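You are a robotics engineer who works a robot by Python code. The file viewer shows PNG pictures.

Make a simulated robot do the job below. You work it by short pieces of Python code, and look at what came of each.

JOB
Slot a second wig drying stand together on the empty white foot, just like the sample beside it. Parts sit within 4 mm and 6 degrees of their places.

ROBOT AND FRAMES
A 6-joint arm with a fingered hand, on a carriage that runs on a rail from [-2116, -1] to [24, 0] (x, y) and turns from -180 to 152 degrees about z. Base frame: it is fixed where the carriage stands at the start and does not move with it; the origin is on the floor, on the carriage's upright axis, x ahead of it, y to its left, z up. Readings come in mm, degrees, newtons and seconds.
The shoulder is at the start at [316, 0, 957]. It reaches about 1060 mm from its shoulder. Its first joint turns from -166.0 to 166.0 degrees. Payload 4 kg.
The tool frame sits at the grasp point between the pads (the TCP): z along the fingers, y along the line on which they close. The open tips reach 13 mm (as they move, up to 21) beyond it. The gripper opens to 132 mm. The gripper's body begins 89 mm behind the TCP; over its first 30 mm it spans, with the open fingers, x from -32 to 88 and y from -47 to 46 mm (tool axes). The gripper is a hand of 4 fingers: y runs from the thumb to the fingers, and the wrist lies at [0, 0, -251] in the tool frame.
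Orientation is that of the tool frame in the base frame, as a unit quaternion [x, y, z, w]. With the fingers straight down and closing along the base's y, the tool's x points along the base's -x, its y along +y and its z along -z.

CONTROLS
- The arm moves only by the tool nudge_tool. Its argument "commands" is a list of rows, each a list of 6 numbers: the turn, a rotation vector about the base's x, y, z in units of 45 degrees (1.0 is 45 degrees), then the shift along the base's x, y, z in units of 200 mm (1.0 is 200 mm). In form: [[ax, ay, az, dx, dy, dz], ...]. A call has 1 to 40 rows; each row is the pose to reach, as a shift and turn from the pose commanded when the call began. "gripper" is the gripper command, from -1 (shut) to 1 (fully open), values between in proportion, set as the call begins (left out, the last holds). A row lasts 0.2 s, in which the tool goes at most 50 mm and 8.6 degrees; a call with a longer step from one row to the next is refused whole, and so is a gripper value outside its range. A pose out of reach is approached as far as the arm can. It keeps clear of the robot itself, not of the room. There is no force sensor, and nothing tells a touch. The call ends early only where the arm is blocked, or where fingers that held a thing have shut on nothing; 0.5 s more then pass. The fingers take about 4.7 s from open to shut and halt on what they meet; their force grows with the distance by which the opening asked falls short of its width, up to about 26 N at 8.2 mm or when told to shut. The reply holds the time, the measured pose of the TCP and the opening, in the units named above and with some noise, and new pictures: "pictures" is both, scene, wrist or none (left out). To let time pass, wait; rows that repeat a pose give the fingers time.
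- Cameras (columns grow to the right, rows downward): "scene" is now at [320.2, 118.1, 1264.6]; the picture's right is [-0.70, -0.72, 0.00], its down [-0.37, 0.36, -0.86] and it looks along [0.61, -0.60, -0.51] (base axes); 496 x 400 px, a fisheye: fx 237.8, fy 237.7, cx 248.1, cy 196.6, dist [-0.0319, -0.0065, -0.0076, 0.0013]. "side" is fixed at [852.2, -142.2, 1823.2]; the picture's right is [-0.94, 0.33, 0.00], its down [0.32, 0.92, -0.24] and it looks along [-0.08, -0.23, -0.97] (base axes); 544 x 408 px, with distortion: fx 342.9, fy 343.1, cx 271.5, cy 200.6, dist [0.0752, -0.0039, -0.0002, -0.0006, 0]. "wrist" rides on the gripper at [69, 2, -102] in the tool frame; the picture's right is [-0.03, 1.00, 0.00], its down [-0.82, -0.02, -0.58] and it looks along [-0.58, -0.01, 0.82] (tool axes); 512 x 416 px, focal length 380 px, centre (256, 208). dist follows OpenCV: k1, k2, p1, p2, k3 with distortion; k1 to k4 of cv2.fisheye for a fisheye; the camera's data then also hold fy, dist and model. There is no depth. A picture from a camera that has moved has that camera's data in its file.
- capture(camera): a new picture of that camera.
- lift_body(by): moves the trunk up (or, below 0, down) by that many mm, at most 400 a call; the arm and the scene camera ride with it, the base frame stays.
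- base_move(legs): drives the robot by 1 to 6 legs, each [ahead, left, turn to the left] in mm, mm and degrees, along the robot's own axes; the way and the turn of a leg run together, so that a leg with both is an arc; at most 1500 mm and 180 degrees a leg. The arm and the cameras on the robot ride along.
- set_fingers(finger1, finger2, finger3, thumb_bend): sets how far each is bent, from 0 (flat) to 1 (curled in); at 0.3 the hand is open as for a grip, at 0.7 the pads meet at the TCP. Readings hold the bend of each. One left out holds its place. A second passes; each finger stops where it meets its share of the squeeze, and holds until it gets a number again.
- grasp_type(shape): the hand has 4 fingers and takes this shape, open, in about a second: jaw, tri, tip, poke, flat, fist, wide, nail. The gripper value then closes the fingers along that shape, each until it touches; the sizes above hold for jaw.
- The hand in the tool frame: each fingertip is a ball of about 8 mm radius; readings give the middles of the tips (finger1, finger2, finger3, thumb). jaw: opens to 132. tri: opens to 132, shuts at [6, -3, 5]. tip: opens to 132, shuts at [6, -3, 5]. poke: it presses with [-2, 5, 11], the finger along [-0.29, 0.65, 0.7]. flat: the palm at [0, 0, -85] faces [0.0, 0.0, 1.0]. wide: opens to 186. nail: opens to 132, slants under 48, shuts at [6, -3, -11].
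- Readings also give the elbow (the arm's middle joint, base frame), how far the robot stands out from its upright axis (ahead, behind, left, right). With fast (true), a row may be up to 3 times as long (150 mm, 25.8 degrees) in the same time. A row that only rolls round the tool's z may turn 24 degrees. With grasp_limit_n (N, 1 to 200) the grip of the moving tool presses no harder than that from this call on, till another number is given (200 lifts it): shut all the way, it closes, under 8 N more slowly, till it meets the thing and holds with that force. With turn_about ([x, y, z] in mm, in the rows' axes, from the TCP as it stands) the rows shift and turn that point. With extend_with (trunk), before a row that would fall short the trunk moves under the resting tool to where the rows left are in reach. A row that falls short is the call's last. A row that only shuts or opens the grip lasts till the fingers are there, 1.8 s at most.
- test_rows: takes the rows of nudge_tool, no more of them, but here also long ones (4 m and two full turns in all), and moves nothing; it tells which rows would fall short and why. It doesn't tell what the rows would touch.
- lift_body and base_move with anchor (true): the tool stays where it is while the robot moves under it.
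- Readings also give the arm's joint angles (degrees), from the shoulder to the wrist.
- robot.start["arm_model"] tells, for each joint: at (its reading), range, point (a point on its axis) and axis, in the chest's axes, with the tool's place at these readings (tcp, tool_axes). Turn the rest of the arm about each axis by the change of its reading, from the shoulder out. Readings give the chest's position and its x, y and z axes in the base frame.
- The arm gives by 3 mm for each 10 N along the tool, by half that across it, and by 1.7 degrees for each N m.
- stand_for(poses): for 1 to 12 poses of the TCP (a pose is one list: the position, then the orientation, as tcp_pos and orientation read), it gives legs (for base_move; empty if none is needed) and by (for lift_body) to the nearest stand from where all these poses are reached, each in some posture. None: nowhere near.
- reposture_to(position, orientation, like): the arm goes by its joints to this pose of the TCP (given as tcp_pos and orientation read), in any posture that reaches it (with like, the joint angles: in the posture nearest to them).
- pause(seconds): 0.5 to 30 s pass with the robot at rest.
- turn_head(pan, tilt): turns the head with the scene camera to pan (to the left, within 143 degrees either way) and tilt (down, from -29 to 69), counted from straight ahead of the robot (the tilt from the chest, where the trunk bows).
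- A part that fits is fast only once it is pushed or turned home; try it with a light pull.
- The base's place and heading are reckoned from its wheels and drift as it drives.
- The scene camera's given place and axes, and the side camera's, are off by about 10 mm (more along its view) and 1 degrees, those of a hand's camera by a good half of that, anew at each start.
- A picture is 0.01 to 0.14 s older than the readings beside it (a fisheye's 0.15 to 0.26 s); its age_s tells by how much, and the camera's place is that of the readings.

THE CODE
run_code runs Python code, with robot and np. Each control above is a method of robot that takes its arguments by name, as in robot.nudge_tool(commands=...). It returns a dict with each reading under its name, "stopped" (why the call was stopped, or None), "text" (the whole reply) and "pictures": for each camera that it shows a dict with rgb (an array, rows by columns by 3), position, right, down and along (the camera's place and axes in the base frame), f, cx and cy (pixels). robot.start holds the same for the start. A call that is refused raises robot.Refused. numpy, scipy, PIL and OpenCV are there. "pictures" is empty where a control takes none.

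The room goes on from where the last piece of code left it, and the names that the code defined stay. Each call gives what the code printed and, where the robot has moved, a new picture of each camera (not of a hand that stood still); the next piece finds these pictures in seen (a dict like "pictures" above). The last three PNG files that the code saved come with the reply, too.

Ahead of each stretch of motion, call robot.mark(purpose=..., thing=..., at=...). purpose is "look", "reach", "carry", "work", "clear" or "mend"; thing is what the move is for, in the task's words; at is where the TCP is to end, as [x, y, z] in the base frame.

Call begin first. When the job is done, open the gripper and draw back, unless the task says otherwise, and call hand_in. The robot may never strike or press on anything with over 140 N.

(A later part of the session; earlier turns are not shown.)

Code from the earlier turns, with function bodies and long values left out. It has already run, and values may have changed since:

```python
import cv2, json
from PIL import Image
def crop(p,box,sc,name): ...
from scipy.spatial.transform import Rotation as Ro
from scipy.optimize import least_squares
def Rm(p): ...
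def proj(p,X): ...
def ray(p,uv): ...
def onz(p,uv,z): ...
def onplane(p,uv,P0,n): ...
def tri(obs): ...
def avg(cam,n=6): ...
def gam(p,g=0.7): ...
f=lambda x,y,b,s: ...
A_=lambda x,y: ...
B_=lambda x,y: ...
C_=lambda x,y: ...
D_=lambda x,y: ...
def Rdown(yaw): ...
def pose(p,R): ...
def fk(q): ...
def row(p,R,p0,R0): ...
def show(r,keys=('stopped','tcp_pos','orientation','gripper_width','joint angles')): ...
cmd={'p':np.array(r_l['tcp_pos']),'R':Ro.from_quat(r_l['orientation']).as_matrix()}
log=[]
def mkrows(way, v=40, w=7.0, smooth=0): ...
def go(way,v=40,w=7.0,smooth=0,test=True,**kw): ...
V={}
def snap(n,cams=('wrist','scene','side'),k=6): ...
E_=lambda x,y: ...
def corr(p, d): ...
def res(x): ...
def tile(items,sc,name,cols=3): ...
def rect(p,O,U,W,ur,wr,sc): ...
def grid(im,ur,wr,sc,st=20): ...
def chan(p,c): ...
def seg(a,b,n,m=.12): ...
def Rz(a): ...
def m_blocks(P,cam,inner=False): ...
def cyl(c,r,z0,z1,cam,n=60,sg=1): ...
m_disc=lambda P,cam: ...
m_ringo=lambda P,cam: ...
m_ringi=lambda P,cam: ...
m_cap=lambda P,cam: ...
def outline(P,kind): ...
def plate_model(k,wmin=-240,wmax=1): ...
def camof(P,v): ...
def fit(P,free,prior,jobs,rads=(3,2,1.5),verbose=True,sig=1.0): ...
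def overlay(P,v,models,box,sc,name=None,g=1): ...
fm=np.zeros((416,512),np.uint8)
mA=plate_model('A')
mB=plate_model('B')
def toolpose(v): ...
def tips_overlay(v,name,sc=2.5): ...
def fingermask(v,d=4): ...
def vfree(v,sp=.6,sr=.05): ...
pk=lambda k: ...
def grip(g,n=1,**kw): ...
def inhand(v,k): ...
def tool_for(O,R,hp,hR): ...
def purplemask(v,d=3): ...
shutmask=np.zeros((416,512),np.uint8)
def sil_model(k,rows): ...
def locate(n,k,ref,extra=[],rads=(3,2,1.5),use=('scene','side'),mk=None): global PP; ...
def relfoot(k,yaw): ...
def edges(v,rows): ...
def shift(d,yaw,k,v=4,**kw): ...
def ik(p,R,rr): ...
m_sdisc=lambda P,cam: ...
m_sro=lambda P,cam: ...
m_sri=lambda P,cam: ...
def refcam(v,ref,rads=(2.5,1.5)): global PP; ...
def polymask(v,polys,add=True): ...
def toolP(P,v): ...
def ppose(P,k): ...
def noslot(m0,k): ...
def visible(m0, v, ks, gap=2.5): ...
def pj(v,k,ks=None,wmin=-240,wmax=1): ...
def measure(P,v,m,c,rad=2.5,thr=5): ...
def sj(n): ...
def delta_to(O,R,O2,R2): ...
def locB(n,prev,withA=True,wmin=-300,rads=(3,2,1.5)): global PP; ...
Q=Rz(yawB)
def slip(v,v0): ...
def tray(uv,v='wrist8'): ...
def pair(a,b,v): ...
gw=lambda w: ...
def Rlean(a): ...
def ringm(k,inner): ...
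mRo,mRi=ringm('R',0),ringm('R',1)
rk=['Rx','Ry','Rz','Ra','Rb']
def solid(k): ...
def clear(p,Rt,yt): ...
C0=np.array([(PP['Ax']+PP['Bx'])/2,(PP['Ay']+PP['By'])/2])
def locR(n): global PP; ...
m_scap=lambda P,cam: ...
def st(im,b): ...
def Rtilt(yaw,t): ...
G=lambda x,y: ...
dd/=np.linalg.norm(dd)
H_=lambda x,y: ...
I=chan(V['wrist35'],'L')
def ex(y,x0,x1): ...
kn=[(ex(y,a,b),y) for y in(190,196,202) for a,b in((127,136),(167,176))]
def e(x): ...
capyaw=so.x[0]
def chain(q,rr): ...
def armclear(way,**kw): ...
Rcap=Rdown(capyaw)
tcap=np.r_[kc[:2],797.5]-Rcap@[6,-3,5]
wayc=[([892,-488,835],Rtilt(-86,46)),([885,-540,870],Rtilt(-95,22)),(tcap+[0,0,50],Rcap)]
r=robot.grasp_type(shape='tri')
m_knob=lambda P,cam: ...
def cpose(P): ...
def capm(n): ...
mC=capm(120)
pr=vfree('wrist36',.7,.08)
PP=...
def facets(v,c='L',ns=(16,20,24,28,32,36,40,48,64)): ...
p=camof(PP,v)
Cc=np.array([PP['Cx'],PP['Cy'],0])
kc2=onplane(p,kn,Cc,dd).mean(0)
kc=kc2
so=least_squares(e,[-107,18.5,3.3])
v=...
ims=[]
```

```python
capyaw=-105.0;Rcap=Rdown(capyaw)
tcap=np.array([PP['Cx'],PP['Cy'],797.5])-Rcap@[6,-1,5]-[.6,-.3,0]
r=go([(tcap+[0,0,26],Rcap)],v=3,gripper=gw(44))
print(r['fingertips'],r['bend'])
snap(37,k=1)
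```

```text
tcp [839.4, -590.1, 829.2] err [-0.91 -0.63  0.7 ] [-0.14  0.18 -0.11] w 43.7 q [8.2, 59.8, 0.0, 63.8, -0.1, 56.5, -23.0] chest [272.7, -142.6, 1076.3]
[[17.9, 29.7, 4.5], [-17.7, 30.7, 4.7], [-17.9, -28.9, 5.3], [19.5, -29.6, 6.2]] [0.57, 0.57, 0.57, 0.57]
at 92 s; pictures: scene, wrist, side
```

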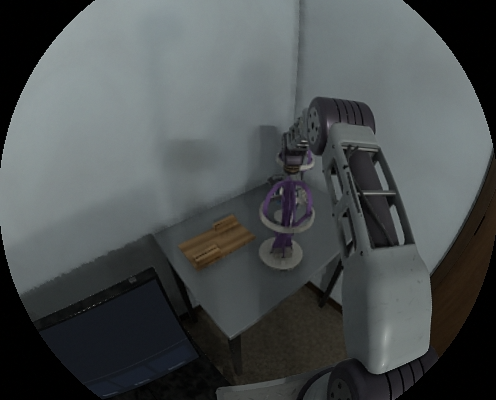

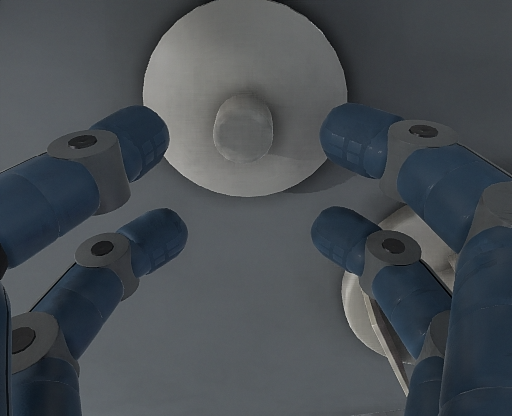

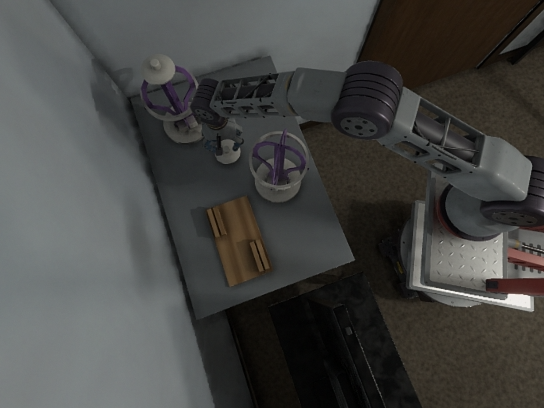

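```python
fingermask('wrist37',5);pr=vfree('wrist37',.7,.08)
PP=fit(PP,list(pr),pr,[('wrist37',mC,'L')],rads=(4,2,1.5));facets('wrist37',ns=(32,));off=toolP(PP,'wrist37')[0]-cmd['p'];print(off)
off=(off+[.93,-.45,.3])/2
tcap=np.array([PP['Cx'],PP['Cy'],774.3+5])-off
robot.mark(purpose="reach",thing="white cap",at=[float(x) for x in tcap])
print(armclear([(tcap,Rcap)]))
r=robot.grasp_type(shape='jaw')
r=go([(tcap+[0,0,14],Rcap)],v=7,gripper=gw(98))
print(r['fingertips'])
snap(38,k=1)
fingermask('wrist38',5);pr=vfree('wrist38',.7,.08)
PP=fit(PP,list(pr),pr,[('wrist38',mC,'L')],rads=(4,2,1.5));facets('wrist38',ns=(32,));o,Rt=toolP(PP,'wrist38');print(o-cmd['p'],[(o+Rt@t-cpose(PP)[0])@Rcap for t in r['fingertips']])
```

```text
wrist37_0=0.62(0.24) wrist37_1=-0.49(0.25) wrist37_2=1.29(0.19) wrist37_3=0.01(0.08) wrist37_4=0.03(0.08) wrist37_5=0.01(0.08)
[('wrist37', 81, -0.09, 0.14)]
492 [(32, 0.205, -3.69)]
[ 1.23 -0.95 -0.38]
[(102, 110), (87, 107)]
tcp [841.2, -585.6, 794.3] err [ 0.79 -2.59  0.96] [-0.14  0.18 -0.11] w 96.5 q [7.8, 62.1, 0.0, 64.7, -0.1, 53.2, -22.6] chest [272.7, -142.5, 1076.3]
[[18.1, 56.8, 4.9], [-17.9, 56.4, 5.7], [-18.2, -56.8, 6.6], [19.0, -57.2, 5.2]]
wrist38_0=0.68(0.20) wrist38_1=-1.00(0.20) wrist38_2=1.54(0.12) wrist38_3=0.04(0.07) wrist38_4=0.02(0.08) wrist38_5=0.00(0.08)
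[('wrist38', 119, -0.03, 0.12)]
718 [(32, 0.214, -3.86)]
[ 1.46 -1.26 -0.76] [array([ 17.53,  57.34, -15.02]), array([-18.47,  56.87, -14.28]), array([-18.54, -56.34, -13.45]), array([ 18.67, -56.66, -14.78])]
at 95 s; pictures: scene, wrist, side
```

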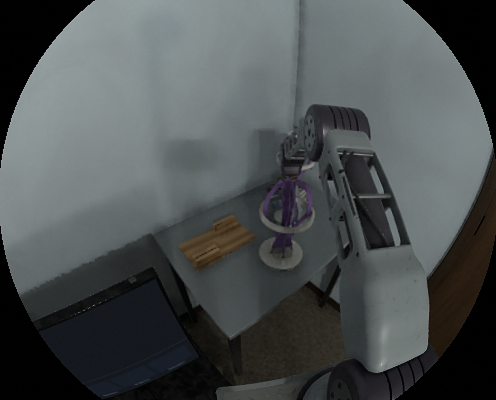

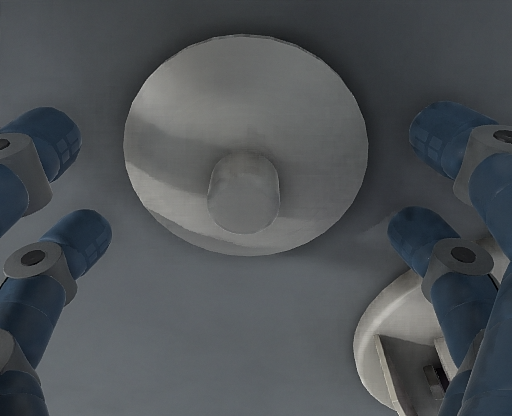

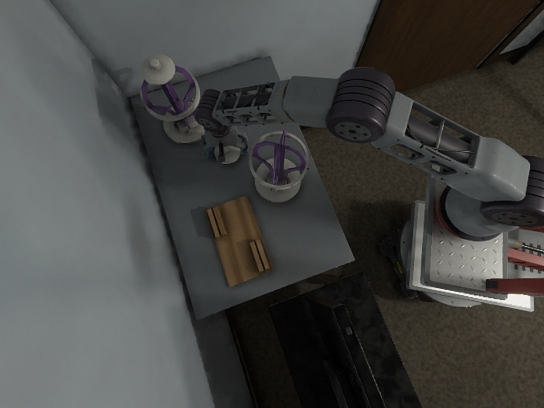

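```python
pr={};[pr.update(vfree('wrist%d'%n,.6,.08)) for n in(36,37,38)]
P2=fit(PP,['Cx','Cy','Cz','cr']+list(pr),pr,[('wrist%d'%n,mC,'L') for n in(36,37,38)]+[('wrist%d'%n,m_sdisc,'L') for n in(36,38)],rads=(2,1.5))
for n in(36,37,38): print(toolP(P2,'wrist%d'%n)[0]-V['wrist%d'%n]['cmd']['p'])
P3=dict(PP);P3.update(Cx=PP['cx0'],Cy=PP['cy0'])
P3=fit(P3,['Cx','Cy','Cz','cr'],{},[('wrist%d'%n,mC,'L') for n in(3,4,5,6,17,19)],rads=(3,1.5))
```

```text
Cx=841.60(0.25) Cy=-582.75(0.49) Cz=774.89(1.14) cr=41.95(0.33) wrist36_0=-0.91(0.31) wrist36_1=-0.84(0.33) wrist36_2=-0.30(0.40) wrist36_3=0.07(0.07) wrist36_4=-0.06(0.07) wrist36_5=-0.04(0.07) wrist37_0=0.40(0.28) wrist37_1=-0.32(0.30) wrist37_2=0.39(0.37) wrist37_3=0.02(0.07) wrist37_4=0.02(0.07) wrist37_5=0.01(0.08) wrist38_0=0.48(0.27) wrist38_1=-0.58(0.33) wrist38_2=0.39(0.36) wrist38_3=0.05(0.07) wrist38_4=0.02(0.07) wrist38_5=-0.03(0.07)
[('wrist36', 107, 0.05, 0.11), ('wrist37', 81, -0.04, 0.13), ('wrist38', 119, 0.02, 0.13), ('wrist36', 24, -0.01, 0.14), ('wrist38', 16, -0.07, 0.3)]
[ 0.83 -0.07  0.43]
[ 1.13 -0.51  0.45]
[ 1.36 -0.87  0.41]
Cx=896.24(0.12) Cy=-553.86(0.17) Cz=775.87(0.30) cr=41.60(0.09)
[('wrist3', 120, 0.03, 0.13), ('wrist4', 120, 0.12, 0.23), ('wrist5', 120, -0.02, 0.17), ('wrist6', 103, 0.04, 0.16), ('wrist17', 120, 0.12, 0.32), ('wrist19', 120, -0.14, 0.16)]
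at 95 s; pictures: none, as the robot has not moved
```

```python
PP=P2
r=go([(cmd['p']+[0,.5,-12.2],Rcap)],v=6)
r=grip(gw(66),n=2,grasp_limit_n=12)
snap(39,k=1)
def locC(v,rads=(5,3,1.5),c='L'):
    global PP
    fingermask(v,5)
    PP=fit(PP,['Cx','Cy','Cz','Ca','Cb'],{'Ca':(0,2),'Cb':(0,2)},[(v,mC,c,3),(v,mK,'L',1.5)][:1],rads=rads);facets(v,c,ns=(32,))
    o,Rt=toolP(PP,v);O,R=cpose(PP);print('in hand',Rt.T@(O-o),np.degrees(Rt.T@R[:,2]))
def mK(P,cam):
    O,R=cpose(P);X,T,N=cyl((0,0),11,14.5,29,(cam-O)@R,40);return X@R.T+O,T@R.T,N@R.T
locC('wrist39')
overlay(PP,'wrist39',[mC,mK],(60,20,440,300),3.4,'a.png');
```

```text
tcp [841.4, -582.7, 781.2] err [ 0.99 -0.19  0.06] [-0.14  0.18 -0.11] w 96.5 q [7.8, 63.2, 0.0, 64.6, -0.1, 52.3, -22.5] chest [272.7, -142.6, 1076.3]
None 97.8 [841.4, -582.7, 781.3] 71.5 [[17.6, 41.4, 5.0], [-18.6, 40.9, 5.0], [-17.9, -43.9, 5.0], [18.8, -44.9, 5.5]] [0.5, 0.5, 0.48, 0.48]
Cx=839.05(0.08) Cy=-582.48(0.08) Cz=775.95(0.20) Ca=-0.44(0.30) Cb=-0.54(0.28)
[('wrist39', 91, 0.03, 0.14)]
549 [(32, 0.252, -4.29)]
in hand [ 0.02 -1.68  5.71] [  0.15  -0.76 -57.29]
at 98 s; pictures: scene, wrist, side, a.png
```

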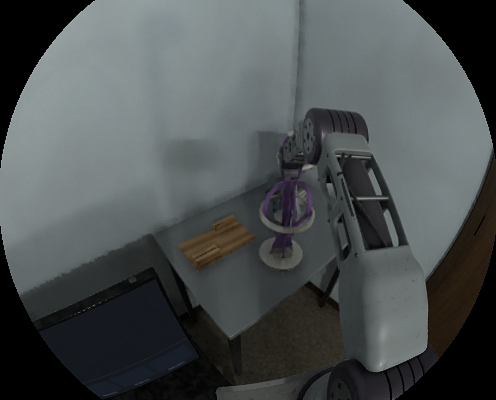

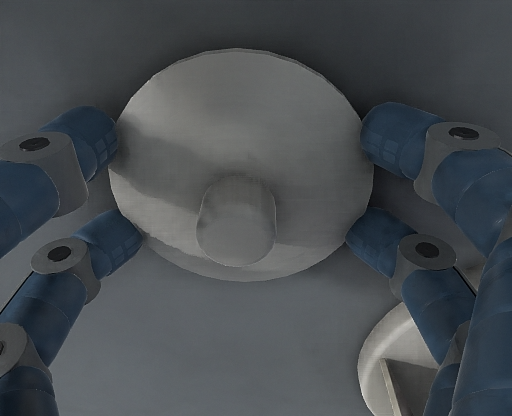

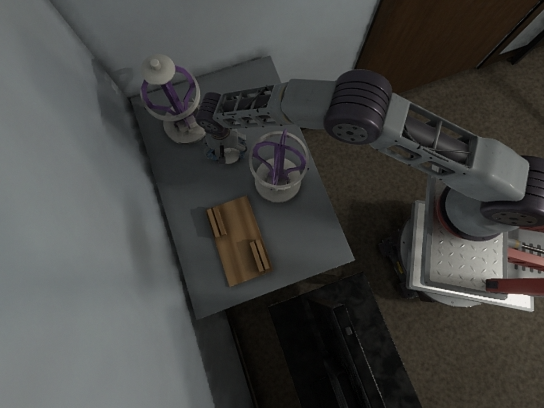

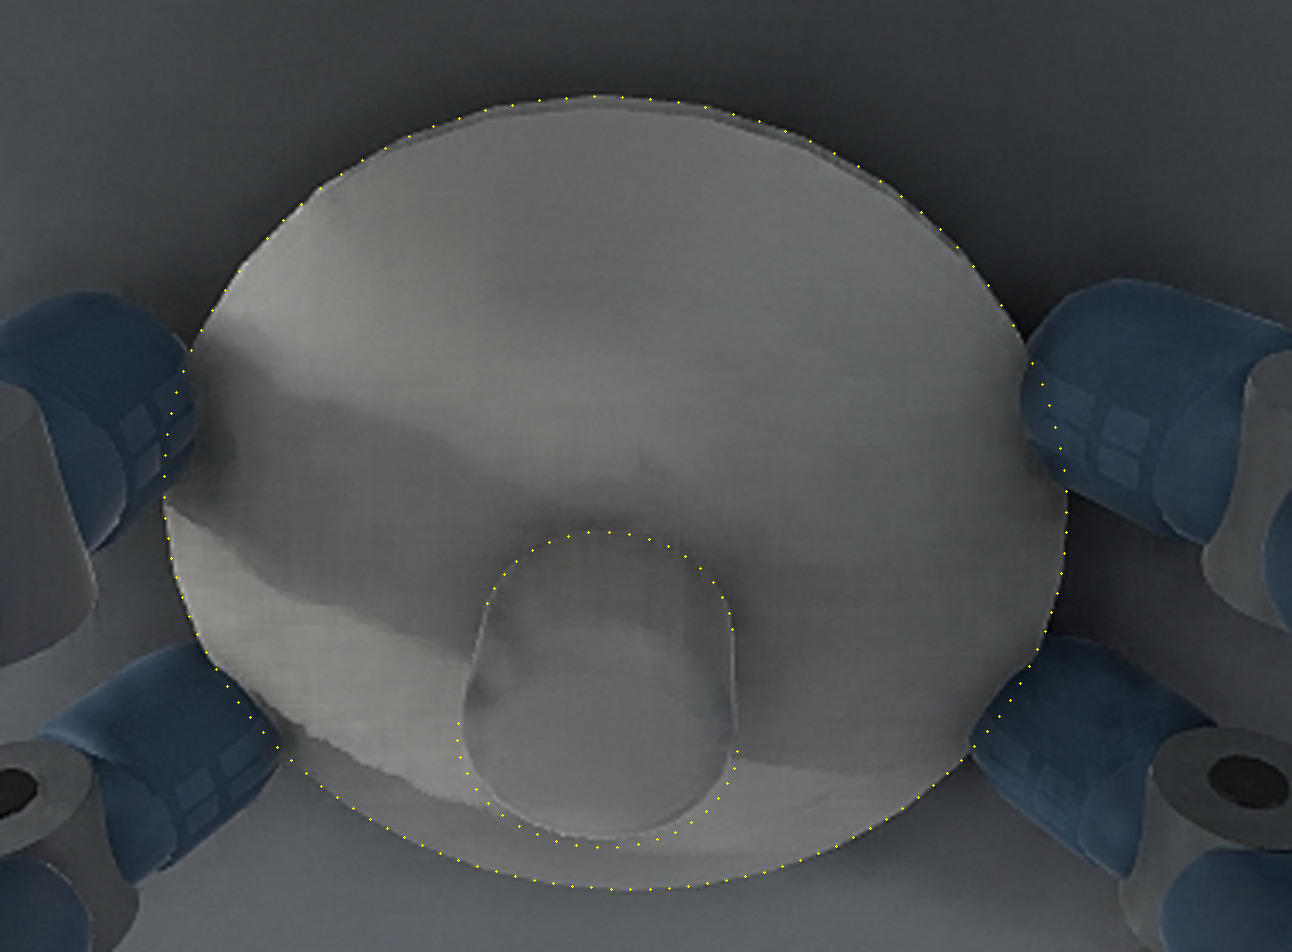

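```python
O,R=cpose(PP);cy_=-4.29-9*11.25
tp,tR=delta_to(O,Rz(cy_),[C0[0],C0[1],1073],Rz(PP['fyaw']-90));print(tp)
robot.mark(purpose="carry",thing="white cap",at=[float(x) for x in tp-[0,0,19]])
p1=cmd['p'].copy()
way=[(p1+[0,0,50],Rcap),(np.r_[p1[:2]+[-10,12],1105],tR),(tp+[10,-12,26],tR),(tp,tR)]
r=go(way,v=24,smooth=.8)
snap(40,k=1)
print(r['fingertips'])
PP.update(Cx=C0[0],Cy=C0[1],Cz=1073)
locC('wrist40')
overlay(PP,'wrist40',[mC,mK,mA,mB,mRo,mRi,m_disc],(0,0,512,330),2.8,'a.png');
```

```text
[ 719.92 -439.9  1078.19]
tcp [719.5, -439.4, 1078.1] err [-0.42  0.5  -0.09] [-0.05  0.1   0.03] w 71.1 q [3.6, 19.9, 0.0, 96.5, -0.1, 63.6, 0.8] chest [272.7, -142.6, 1076.3]
[[17.6, 41.4, 5.0], [-18.6, 40.9, 5.0], [-17.9, -43.9, 5.0], [18.8, -44.9, 5.5]]
Cx=720.79(0.10) Cy=-439.16(0.09) Cz=1073.40(0.26) Ca=-0.65(0.35) Cb=-0.47(0.34)
[('wrist40', 74, -0.0, 0.15)]
422 [(32, 0.251, -0.96)]
in hand [ 0.03 -1.65  5.66] [  0.14  -0.69 -57.29]
at 103 s; pictures: scene, wrist, side, a.png
```

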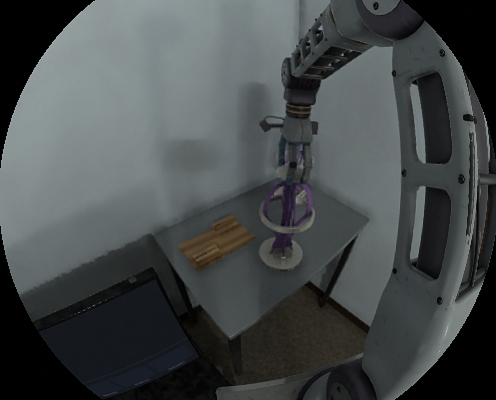

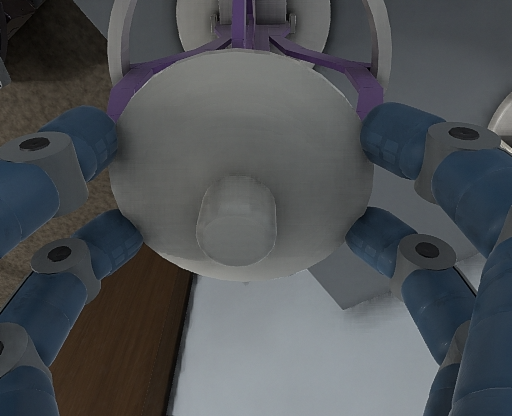

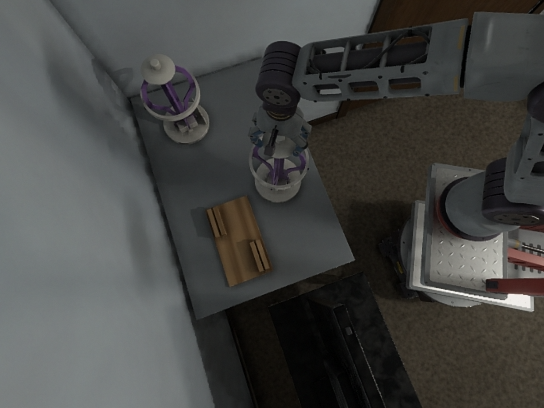

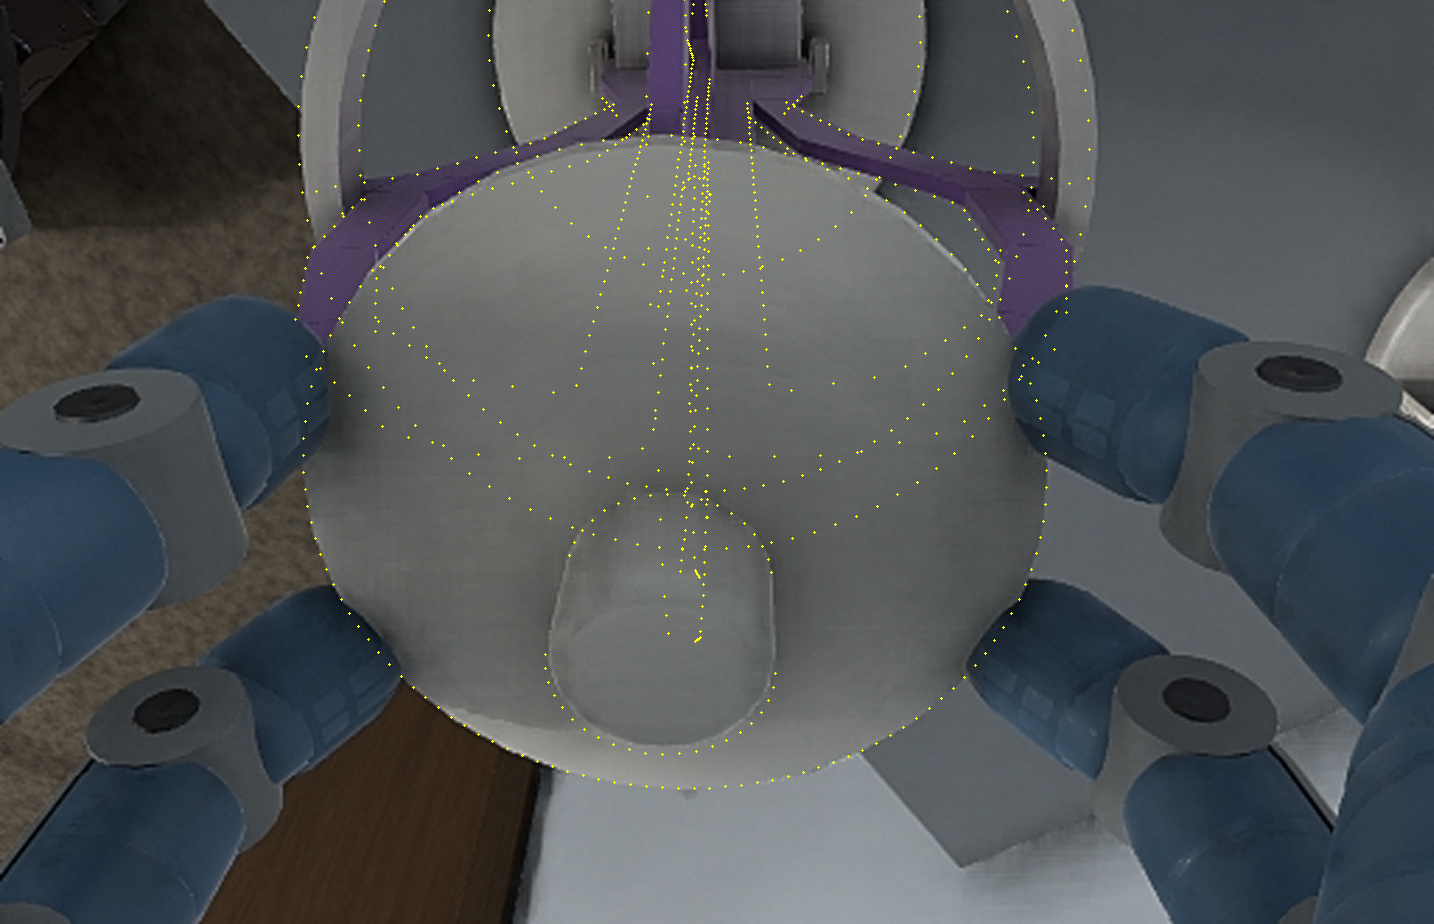

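```python
PP['cr']=41.9
def capmask(v):
    p=camof(PP,v);m=np.zeros((416,512),np.uint8);cv2.fillPoly(m,[np.round(proj(p,mC(PP,p['position'])[0])).astype(np.int32)],1)
    m=cv2.dilate(m,np.ones((7,7),np.uint8));m[100:]=1;return m
def relcap(n,verbose=True):
    global PP
    w='wrist%d'%n;pr=vfree(w,1,.12)
    for k in pr: PP[k]=0
    o,Rt=toolP(PP,w);PP['Cx'],PP['Cy'],PP['Cz']=o+Rt@[0,-1.65,5.6]
    locC(w);O,R=cpose(PP);h=Rt.T@(O-o);hn=Rt.T@R[:,2]
    V[w]['mask']=capmask(w)
    smB=sil_model('B',list(range(3,44,2)));smB.v=w
    prior=dict(pr);prior.update({k+a:(base[k+a],s_) for k in 'AB' for a,s_ in(('x',.5),('y',.5),('lean',.12),('yaw',.15),('z',.2))})
    for rad in(4,2,1.5):
        PP=fit(PP,list(prior),prior,[(w,m_disc,'L'),pj(w,'A',['A','B']),(w,smB,'P',3)],rads=(rad,),verbose=verbose and rad==1.5)
    o,Rt=toolP(PP,w);O=o+Rt@h;PP['Cx'],PP['Cy'],PP['Cz']=O;L=O-12*(Rt@hn)
    OA,RA=ppose(PP,'A');OB,RB=ppose(PP,'B')
    e=np.array([(L-OA)@Q[:,0],(L-OB)@Q[:,1],O[2]-OA[2]]);print('lug offset u,v; rim height',e,'rim',(O-OA)@Q[:,0],(O-OB)@Q[:,1],'tool-cmd',o-cmd['p']);return e
w='wrist34';fingermask(w,10);V[w]['mask'][125:]|=shutmask[125:];pr=vfree(w,.7,.08)
prior=dict(pr);prior.update({k+a:(PP[k+a],s_) for k in 'AB' for a,s_ in(('x',2),('y',2),('lean',.3),('yaw',.4),('z',.3))})
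PP=fit(PP,list(prior),prior,[(w,m_disc,'L')]+[pj(v,k,['A','B']) for v in(w,'side34','side38','scene34') for k in 'AB'],rads=(3,2,1.5))
base=dict(PP)
e40=relcap(40)
overlay(PP,'wrist40',[mC,pj('wrist40','A',['A','B'])[1],mB,m_disc],(95,0,405,125),5,'a.png',.8);overlay(PP,'wrist34',[mA,mB,m_disc],(200,0,512,220),4,'b.png');
```

```text
wrist34_0=0.54(0.41) wrist34_1=0.28(0.38) wrist34_2=0.66(0.49) wrist34_3=0.03(0.06) wrist34_4=0.08(0.06) wrist34_5=0.07(0.07) Ax=718.65(0.23) Ay=-439.25(0.26) Alean=-0.03(0.15) Ayaw=145.20(0.20) Az=1053.63(0.28) Bx=718.54(0.31) By=-439.55(0.28) Blean=0.11(0.13) Byaw=55.18(0.21) Bz=1053.41(0.27)
[('wrist34', 20, -0.09, 0.22), ('wrist34', 4, -0.13, 0.18), ('wrist34', 88, -0.01, 0.23), ('side34', 192, 0.03, 0.19), ('side34', 37, -0.09, 0.18), ('side38', 192, 0.0, 0.15), ('side38', 37, -0.09, 0.15), ('scene34', 40, -0.12, 0.34), ('scene34', 123, 0.03, 0.18)]
Cx=720.85(0.10) Cy=-439.10(0.09) Cz=1073.54(0.26) Ca=-0.64(0.35) Cb=-0.47(0.34)
[('wrist40', 76, -0.01, 0.16)]
421 [(32, 0.247, -0.99)]
in hand [ 0.12 -1.63  5.53] [  0.12  -0.69 -57.29]
wrist40_0=-0.51(0.43) wrist40_1=-0.01(0.62) wrist40_2=0.56(0.64) wrist40_3=-0.01(0.10) wrist40_4=-0.11(0.08) wrist40_5=-0.09(0.10) Ax=718.62(0.36) Ay=-439.11(0.39) Alean=-0.04(0.10) Ayaw=145.15(0.12) Az=1053.64(0.20) Bx=718.29(0.40) By=-439.35(0.44) Blean=0.16(0.09) Byaw=55.20(0.15) Bz=1053.41(0.20)
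[('wrist40', 13, -0.12, 0.32), ('wrist40', 65, 0.04, 0.16), ('wrist40', 32, -0.01, 0.15)]
lug offset u,v; rim height [ 0.91 -1.32 19.45] rim 0.9650689466533443 -1.1933166782892808 tool-cmd [ 1.42 -0.03  0.43]
at 103 s; pictures: a.png, b.png
```

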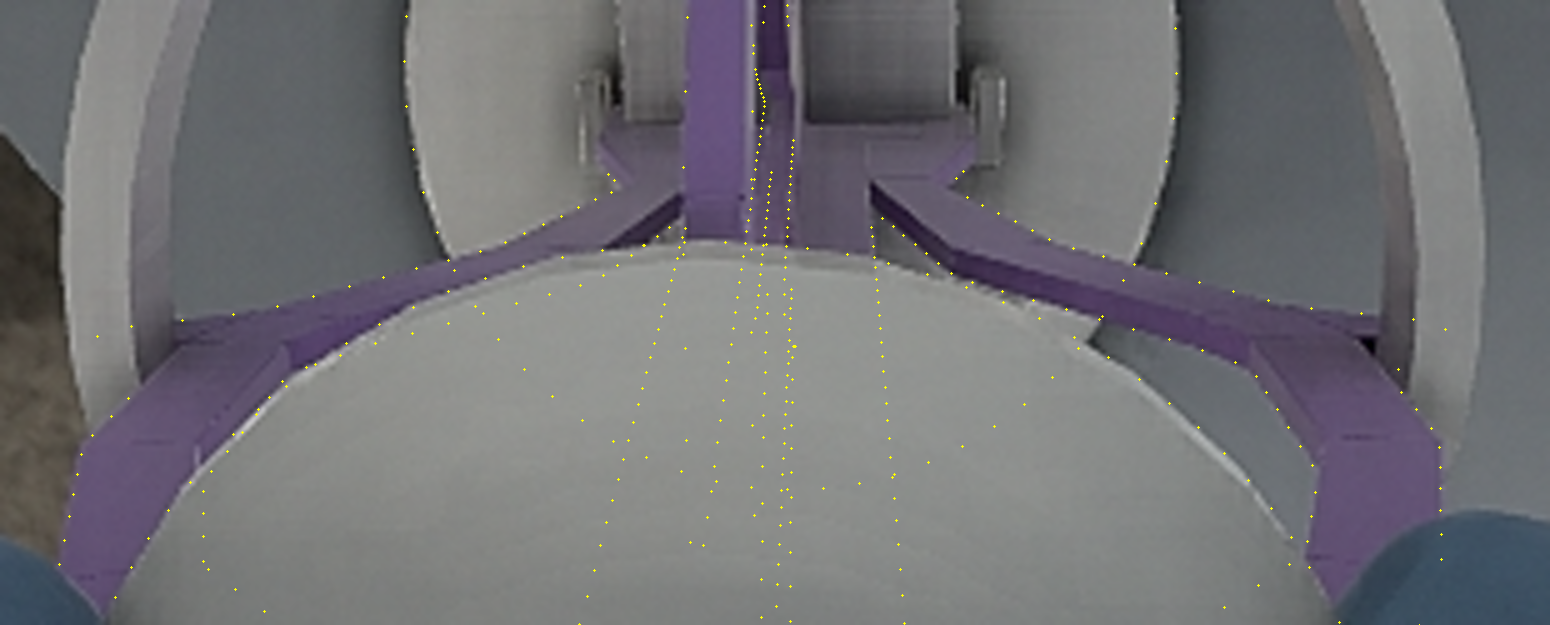

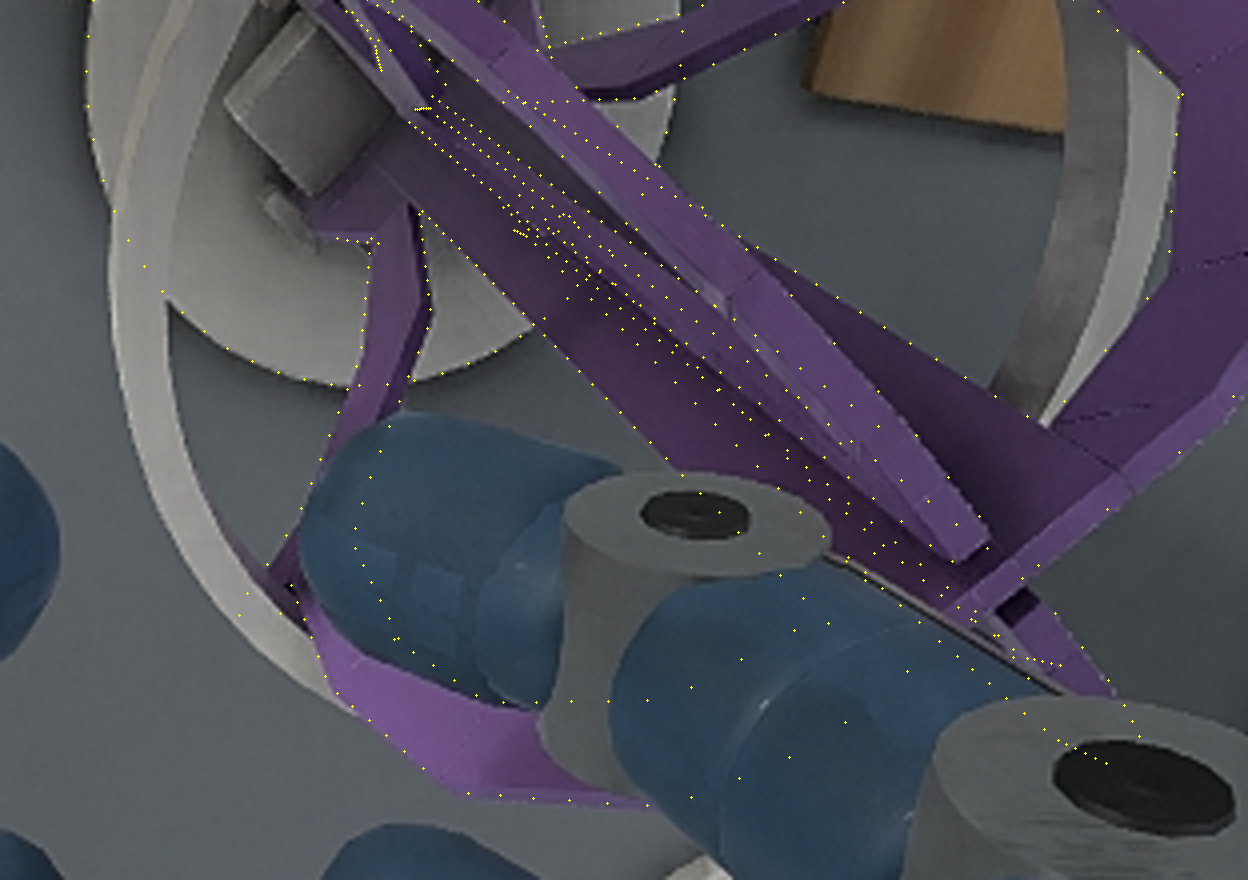

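```python
_sil=sil_model
def sil_model(k,rows):
    m0=_sil(k,rows);n=len(rows)
    def m(P,cam):
        m0.v=m.v;return tuple(a[:n] for a in m0(P,cam))
    return m
e40=relcap(40,False)
r=go([(cmd['p']+Q@[-e40[0],-e40[1],-5.3],cmd['R'])],v=2.5)
snap(41,k=1)
e41=relcap(41)
overlay(PP,'wrist41',[mC,pj('wrist41','A',['A','B'])[1],mB,m_disc],(95,0,405,125),5,'a.png',.8);
```

```text
Cx=720.85(0.10) Cy=-439.10(0.09) Cz=1073.54(0.26) Ca=-0.64(0.35) Cb=-0.47(0.34)
[('wrist40', 76, -0.01, 0.16)]
421 [(32, 0.247, -0.99)]
in hand [ 0.12 -1.63  5.53] [  0.12  -0.69 -57.29]
lug offset u,v; rim height [ 0.9  -1.33 19.42] rim 0.9580676738902227 -1.2028212379879648 tool-cmd [ 1.45 -0.07  0.4 ]
tcp [718.5, -440.3, 1074.0] err [ 0.18 -0.41  1.11] [-0.05  0.1   0.03] w 71.1 q [3.7, 20.0, 0.0, 97.1, -0.1, 62.9, 0.7] chest [272.7, -142.5, 1076.3]
Cx=717.29(0.12) Cy=-439.98(0.09) Cz=1068.53(0.29) Ca=-0.54(0.37) Cb=-0.48(0.35)
[('wrist41', 73, -0.02, 0.17)]
412 [(32, 0.235, -1.05)]
in hand [ 0.11 -1.64  5.53] [  0.13  -0.74 -57.29]
wrist41_0=0.94(0.45) wrist41_1=-0.67(0.60) wrist41_2=-0.32(0.56) wrist41_3=0.02(0.09) wrist41_4=-0.00(0.08) wrist41_5=-0.06(0.09) Ax=718.30(0.35) Ay=-439.26(0.38) Alean=-0.03(0.10) Ayaw=145.13(0.12) Az=1053.63(0.20) Bx=718.31(0.40) By=-439.35(0.44) Blean=0.12(0.12) Byaw=55.21(0.15) Bz=1053.41(0.20)
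[('wrist41', 13, -0.03, 0.13), ('wrist41', 65, 0.04, 0.15), ('wrist41', 20, -0.11, 0.18)]
lug offset u,v; rim height [-0.44 -0.6  14.74] rim -0.41120292263994956 -0.4620274436609846 tool-cmd [ 1.48 -1.03  1.01]
at 104 s; pictures: scene, wrist, side, a.png
```

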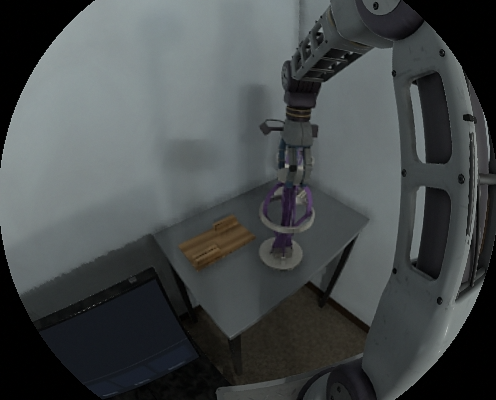

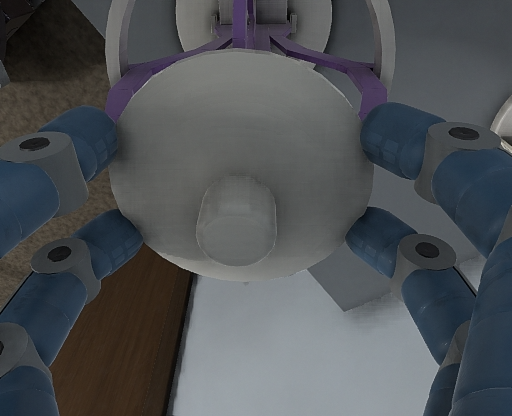

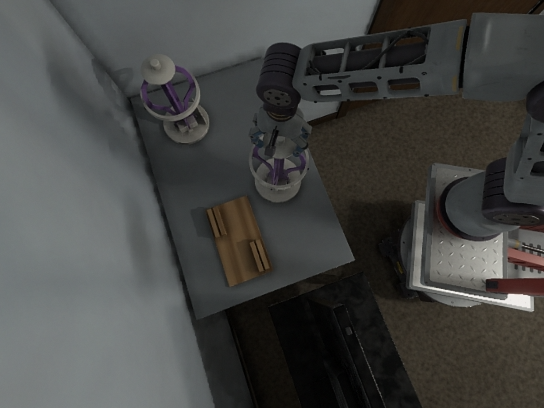

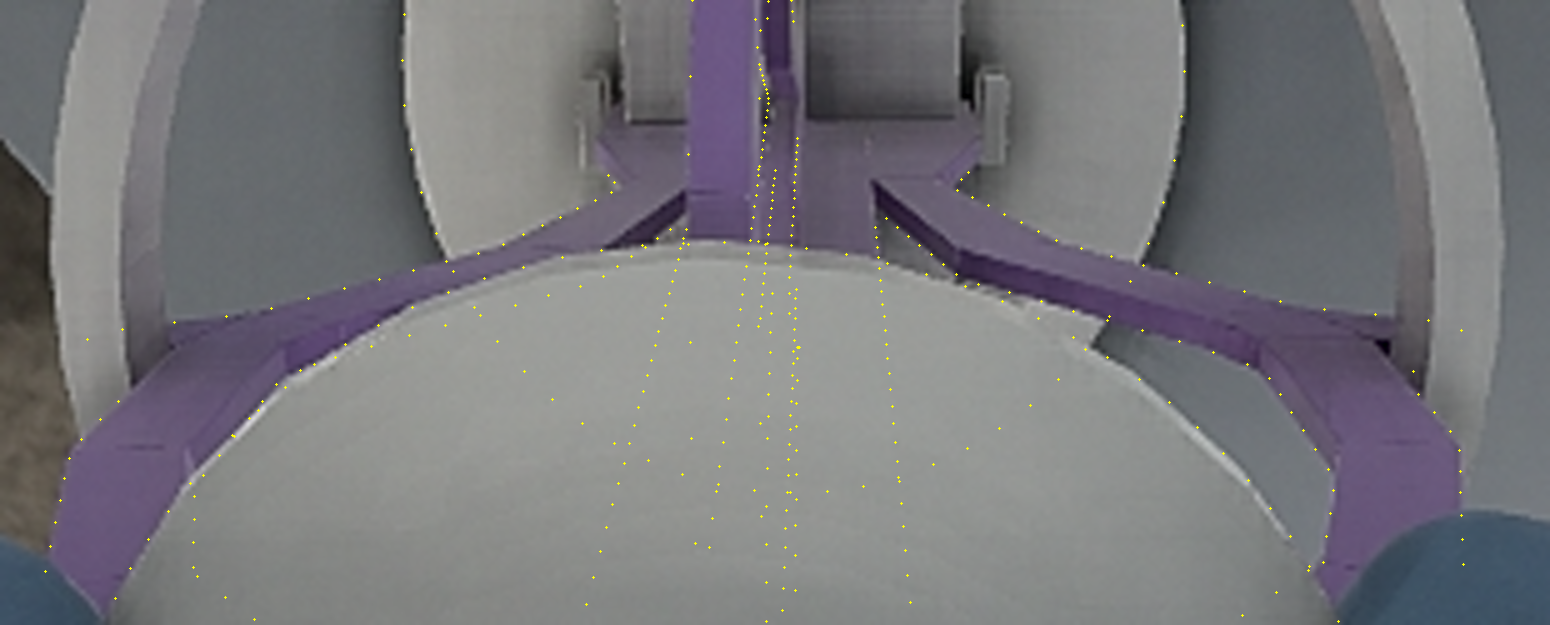

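```python
r=go([(cmd['p']+Q@[.3,.5,-1.7],cmd['R'])],v=1.2)
snap(42,k=1);e42=relcap(42,False)
if max(abs(e42[:2]))<.5:
    robot.mark(purpose="work",thing="white cap",at=[float(x) for x in cmd['p']-[0,0,e42[2]]])
    r=go([(cmd['p']+Q@[-e42[0]/2,-e42[1]/2,-4.2],cmd['R'])],v=1.5)
    snap(43,k=1);e43=relcap(43)
```

```text
tcp [719.0, -438.6, 1072.0] err [0.92 0.75 0.81] [-0.05  0.1   0.03] w 71.1 q [3.7, 19.9, 0.0, 97.4, -0.1, 62.6, 0.7] chest [272.7, -142.6, 1076.3]
Cx=718.50(0.12) Cy=-438.94(0.09) Cz=1066.59(0.29) Ca=-0.70(0.36) Cb=-0.40(0.35)
[('wrist42', 74, -0.01, 0.16)]
428 [(32, 0.237, -0.99)]
in hand [ 0.11 -1.65  5.54] [  0.16  -0.75 -57.29]
lug offset u,v; rim height [-0.03  0.33 12.94] rim 0.045784530538872985 0.46391488529700625 tool-cmd [ 1.51 -0.56  0.92]
tcp [719.2, -440.4, 1067.9] err [ 0.98 -0.96  0.91] [-0.05  0.1   0.03] w 71.1 q [3.7, 20.2, 0.0, 97.8, -0.1, 62.0, 0.7] chest [272.7, -142.6, 1076.2]
Cx=717.93(0.11) Cy=-438.09(0.08) Cz=1060.66(0.27) Ca=-0.61(0.36) Cb=-0.34(0.33)
[('wrist43', 76, -0.0, 0.16)]
432 [(32, 0.243, -0.94)]
in hand [ 0.12 -1.63  5.53] [  0.15  -0.72 -57.29]
wrist43_0=0.85(0.45) wrist43_1=0.49(0.61) wrist43_2=0.02(0.61) wrist43_3=-0.02(0.10) wrist43_4=-0.04(0.08) wrist43_5=-0.02(0.10) Ax=718.64(0.35) Ay=-439.13(0.40) Alean=-0.03(0.10) Ayaw=145.19(0.12) Az=1053.62(0.20) Bx=718.18(0.41) By=-439.27(0.44) Blean=0.12(0.12) Byaw=55.22(0.15) Bz=1053.41(0.20)
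[('wrist43', 12, 0.12, 0.21), ('wrist43', 56, 0.09, 0.15), ('wrist43', 21, -0.08, 0.19)]
lug offset u,v; rim height [-0.07  0.    7.33] rim -0.0008275501724221042 0.12354297890403951 tool-cmd [ 1.38 -0.47 -0.5 ]
at 106 s; pictures: scene, wrist, side
```

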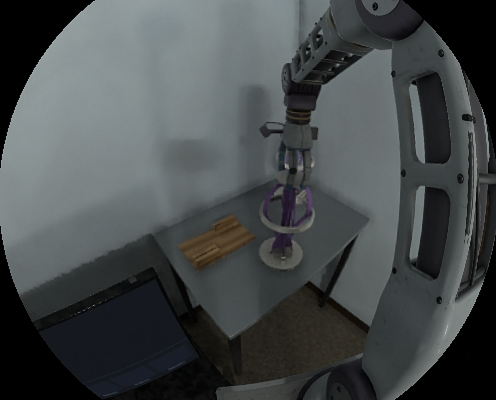

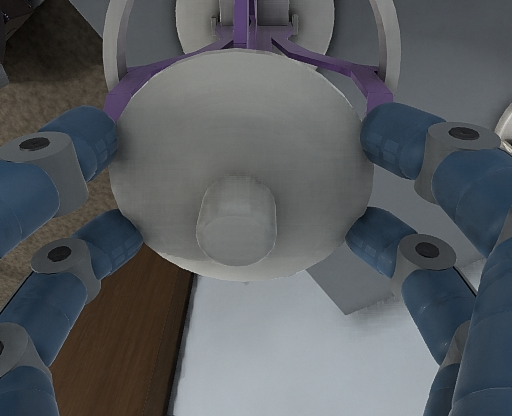

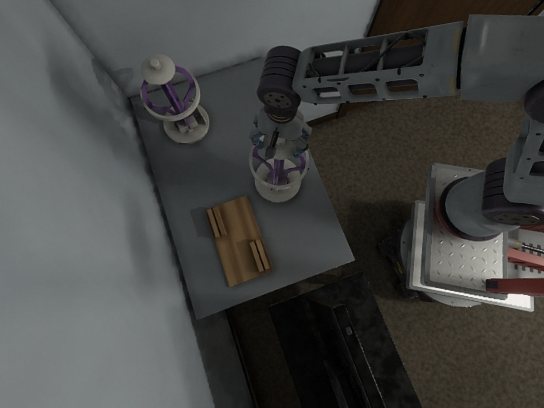

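```python
r=go([(cmd['p']+[0,0,-10],cmd['R'])],v=2.5)
snap(44,k=1);e44=relcap(44)
```

```text
tcp [720.0, -440.3, 1060.7] err [ 1.78 -0.86  3.71] [-0.05  0.1   0.03] w 71.1 q [3.6, 20.6, 0.0, 98.3, -0.1, 61.1, 0.8] chest [272.5, -142.5, 1076.4]
Cx=718.24(0.12) Cy=-437.99(0.08) Cz=1055.69(0.27) Ca=-0.09(0.36) Cb=-0.14(0.32)
[('wrist44', 75, -0.02, 0.17)]
438 [(32, 0.204, -1.06)]
in hand [ 0.13 -1.62  5.02] [ -0.09  -0.21 -57.3 ]
wrist44_0=0.75(0.45) wrist44_1=0.18(0.63) wrist44_2=0.18(0.68) wrist44_3=-0.01(0.10) wrist44_4=-0.06(0.08) wrist44_5=-0.06(0.09) Ax=718.54(0.35) Ay=-439.10(0.40) Alean=-0.04(0.10) Ayaw=145.16(0.12) Az=1053.62(0.20) Bx=718.19(0.41) By=-439.27(0.44) Blean=0.12(0.12) Byaw=55.21(0.15) Bz=1053.41(0.20)
[('wrist44', 12, -0.04, 0.26), ('wrist44', 50, 0.02, 0.13), ('wrist44', 21, -0.04, 0.14)]
lug offset u,v; rim height [0.46 0.04 2.04] rim 0.4591078870625822 0.06169070808593219 tool-cmd [ 1.64 -0.16  3.7 ]
at 107 s; pictures: scene, wrist, side
```

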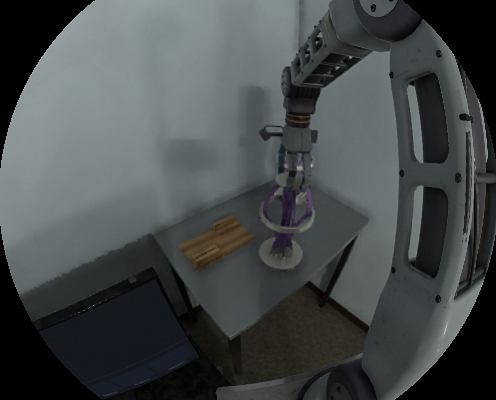

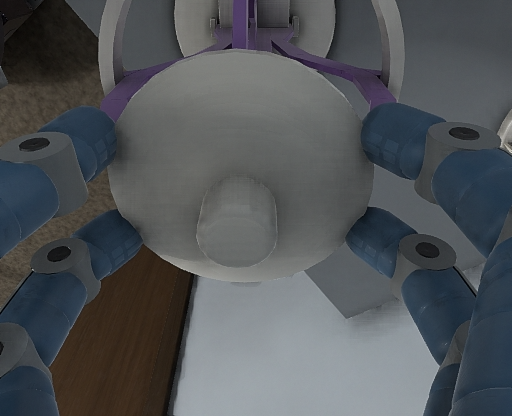

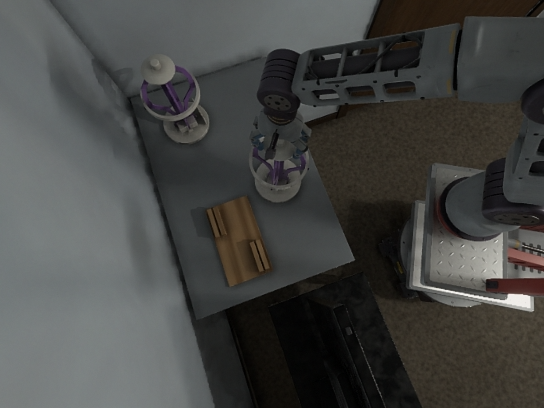

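```python
robot.mark(purpose="clear",thing="white cap",at=[560,-500,1190])
r=go([(cmd['p']+[0,0,3],cmd['R'])],v=1,gripper=1,grasp_limit_n=200)
assert r['gripper_width']>100
r=go([(cmd['p']+[0,0,85],cmd['R'])],v=25)
snap(45,k=1)
r=go([([560,-500,1190],cmd['R'])],v=35)
snap(46,k=1)
V['wrist45']['mask']=fm|purplemask('wrist45',1);pr=vfree('wrist45',.7,.08)
PP=fit(PP,['Cx','Cy','Cz','Ca','Cb'],{'Ca':(0,3),'Cb':(0,3)},[('wrist45',mC,'L',3),('side46',capm(60),'W',1.5),('scene46',capm(60),'W',1.5),('side46',capm(60),'L',4),('scene46',capm(60),'L',4)],rads=(4,2,1.5))
jb=[(v,capm(60),c,t) for v in('side46','scene46') for c,t in(('W',1.5),('L',4))]
print('new cap');fit(PP,['Cx','Cy','Cz'],{},jb)
print('sample cap');P4=dict(PP);P4.update(Cx=PP['kx'],Cy=PP['ky'],Cz=1055,Ca=0,Cb=0);fit(P4,['Cx','Cy','Cz'],{},jb)
jb=[(v,m,c,t) for v in('side46','scene46') for m in(mRo,mRi) for c,t in(('W',1.5),('L',4))]
print('new ring');fit(PP,rk,{},jb)
print('sample ring');P4.update(Rx=PP['srx'],Ry=PP['sry'],Rz=940,Ra=0,Rb=0);fit(P4,rk,{},jb)
print('feet',PP['fx'],PP['fy'],PP['sx'],PP['sy']);fit(PP,['fx','fy','sx','sy'],{},[(v,m,'L',4) for v in('side46','scene46') for m in(m_disc,m_sdisc)])
overlay(PP,'scene46',[],(170,115,370,285),6,'a.png',.7);overlay(PP,'side46',[],(125,45,335,300),4,'b.png',.7);
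```

```text
tcp [719.2, -439.0, 1060.3] err [0.98 0.44 0.31] [-0.05  0.1   0.03] w 131.8 q [3.7, 20.5, 0.0, 98.4, -0.1, 61.1, 0.7] chest [272.7, -142.5, 1076.3]
tcp [719.5, -439.6, 1146.5] err [ 1.28 -0.16  1.51] [-0.05  0.1   0.03] w 131.8 q [3.6, 17.2, 0.0, 89.8, -0.1, 72.9, 0.8] chest [272.7, -142.6, 1076.3]
tcp [560.3, -501.2, 1190.3] err [ 0.3 -1.2  0.3] [0.1  0.05 0.03] w 131.8 q [21.2, 5.9, 0.0, 98.1, 0.0, 76.0, -16.9] chest [272.7, -142.6, 1076.3]
Cx=717.86(0.10) Cy=-439.93(0.11) Cz=1054.79(0.33) Ca=-0.32(0.52) Cb=0.09(0.54)
[('wrist45', 92, -0.04, 0.11), ('side46', 49, -0.01, 0.42), ('scene46', 54, 0.08, 0.34), ('side46', 56, -0.03, 0.29), ('scene46', 60, -0.07, 0.19)]
new cap
Cx=718.15(0.34) Cy=-439.02(0.48) Cz=1054.67(0.55)
[('side46', 49, 0.05, 0.3), ('side46', 53, 0.02, 0.1), ('scene46', 54, 0.04, 0.18), ('scene46', 60, -0.09, 0.17)]
sample cap
Cx=937.67(0.44) Cy=-729.33(0.85) Cz=1054.06(0.89)
[('side46', 60, 0.01, 0.2), ('side46', 34, 0.0, 0.11), ('scene46', 52, 0.19, 0.35), ('scene46', 60, 0.14, 0.37)]
new ring
Rx=719.24(0.26) Ry=-440.41(0.39) Rz=939.02(0.67) Ra=-0.34(0.51) Rb=-0.31(0.52)
[('side46', 50, -0.1, 0.33), ('side46', 74, 0.07, 0.16), ('side46', 40, -0.02, 0.33), ('side46', 61, 0.03, 0.08), ('scene46', 59, -0.17, 0.27), ('scene46', 66, -0.05, 0.14), ('scene46', 60, -0.11, 0.39), ('scene46', 56, -0.11, 0.25)]
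sample ring
Rx=937.65(0.36) Ry=-729.89(0.65) Rz=939.58(0.63) Ra=-0.52(0.57) Rb=0.15(0.45)
[('side46', 44, -0.03, 0.24), ('side46', 57, -0.01, 0.14), ('side46', 54, -0.17, 0.42), ('side46', 54, 0.0, 0.08), ('scene46', 74, -0.06, 0.23), ('scene46', 58, 0.12, 0.25), ('scene46', 72, -0.13, 0.28), ('scene46', 68, 0.03, 0.34)]
feet 718.7966427912853 -438.8520811984554 937.800009336449 -729.1482674754429
fx=719.37(0.65) fy=-439.66(0.77) sx=937.52(0.69) sy=-729.72(0.97)
[('side46', 49, 0.19, 0.2), ('side46', 53, 0.18, 0.18), ('scene46', 45, 0.38, 0.39), ('scene46', 27, 0.28, 0.51)]
at 114 s; pictures: scene, wrist, side, a.png, b.png
```

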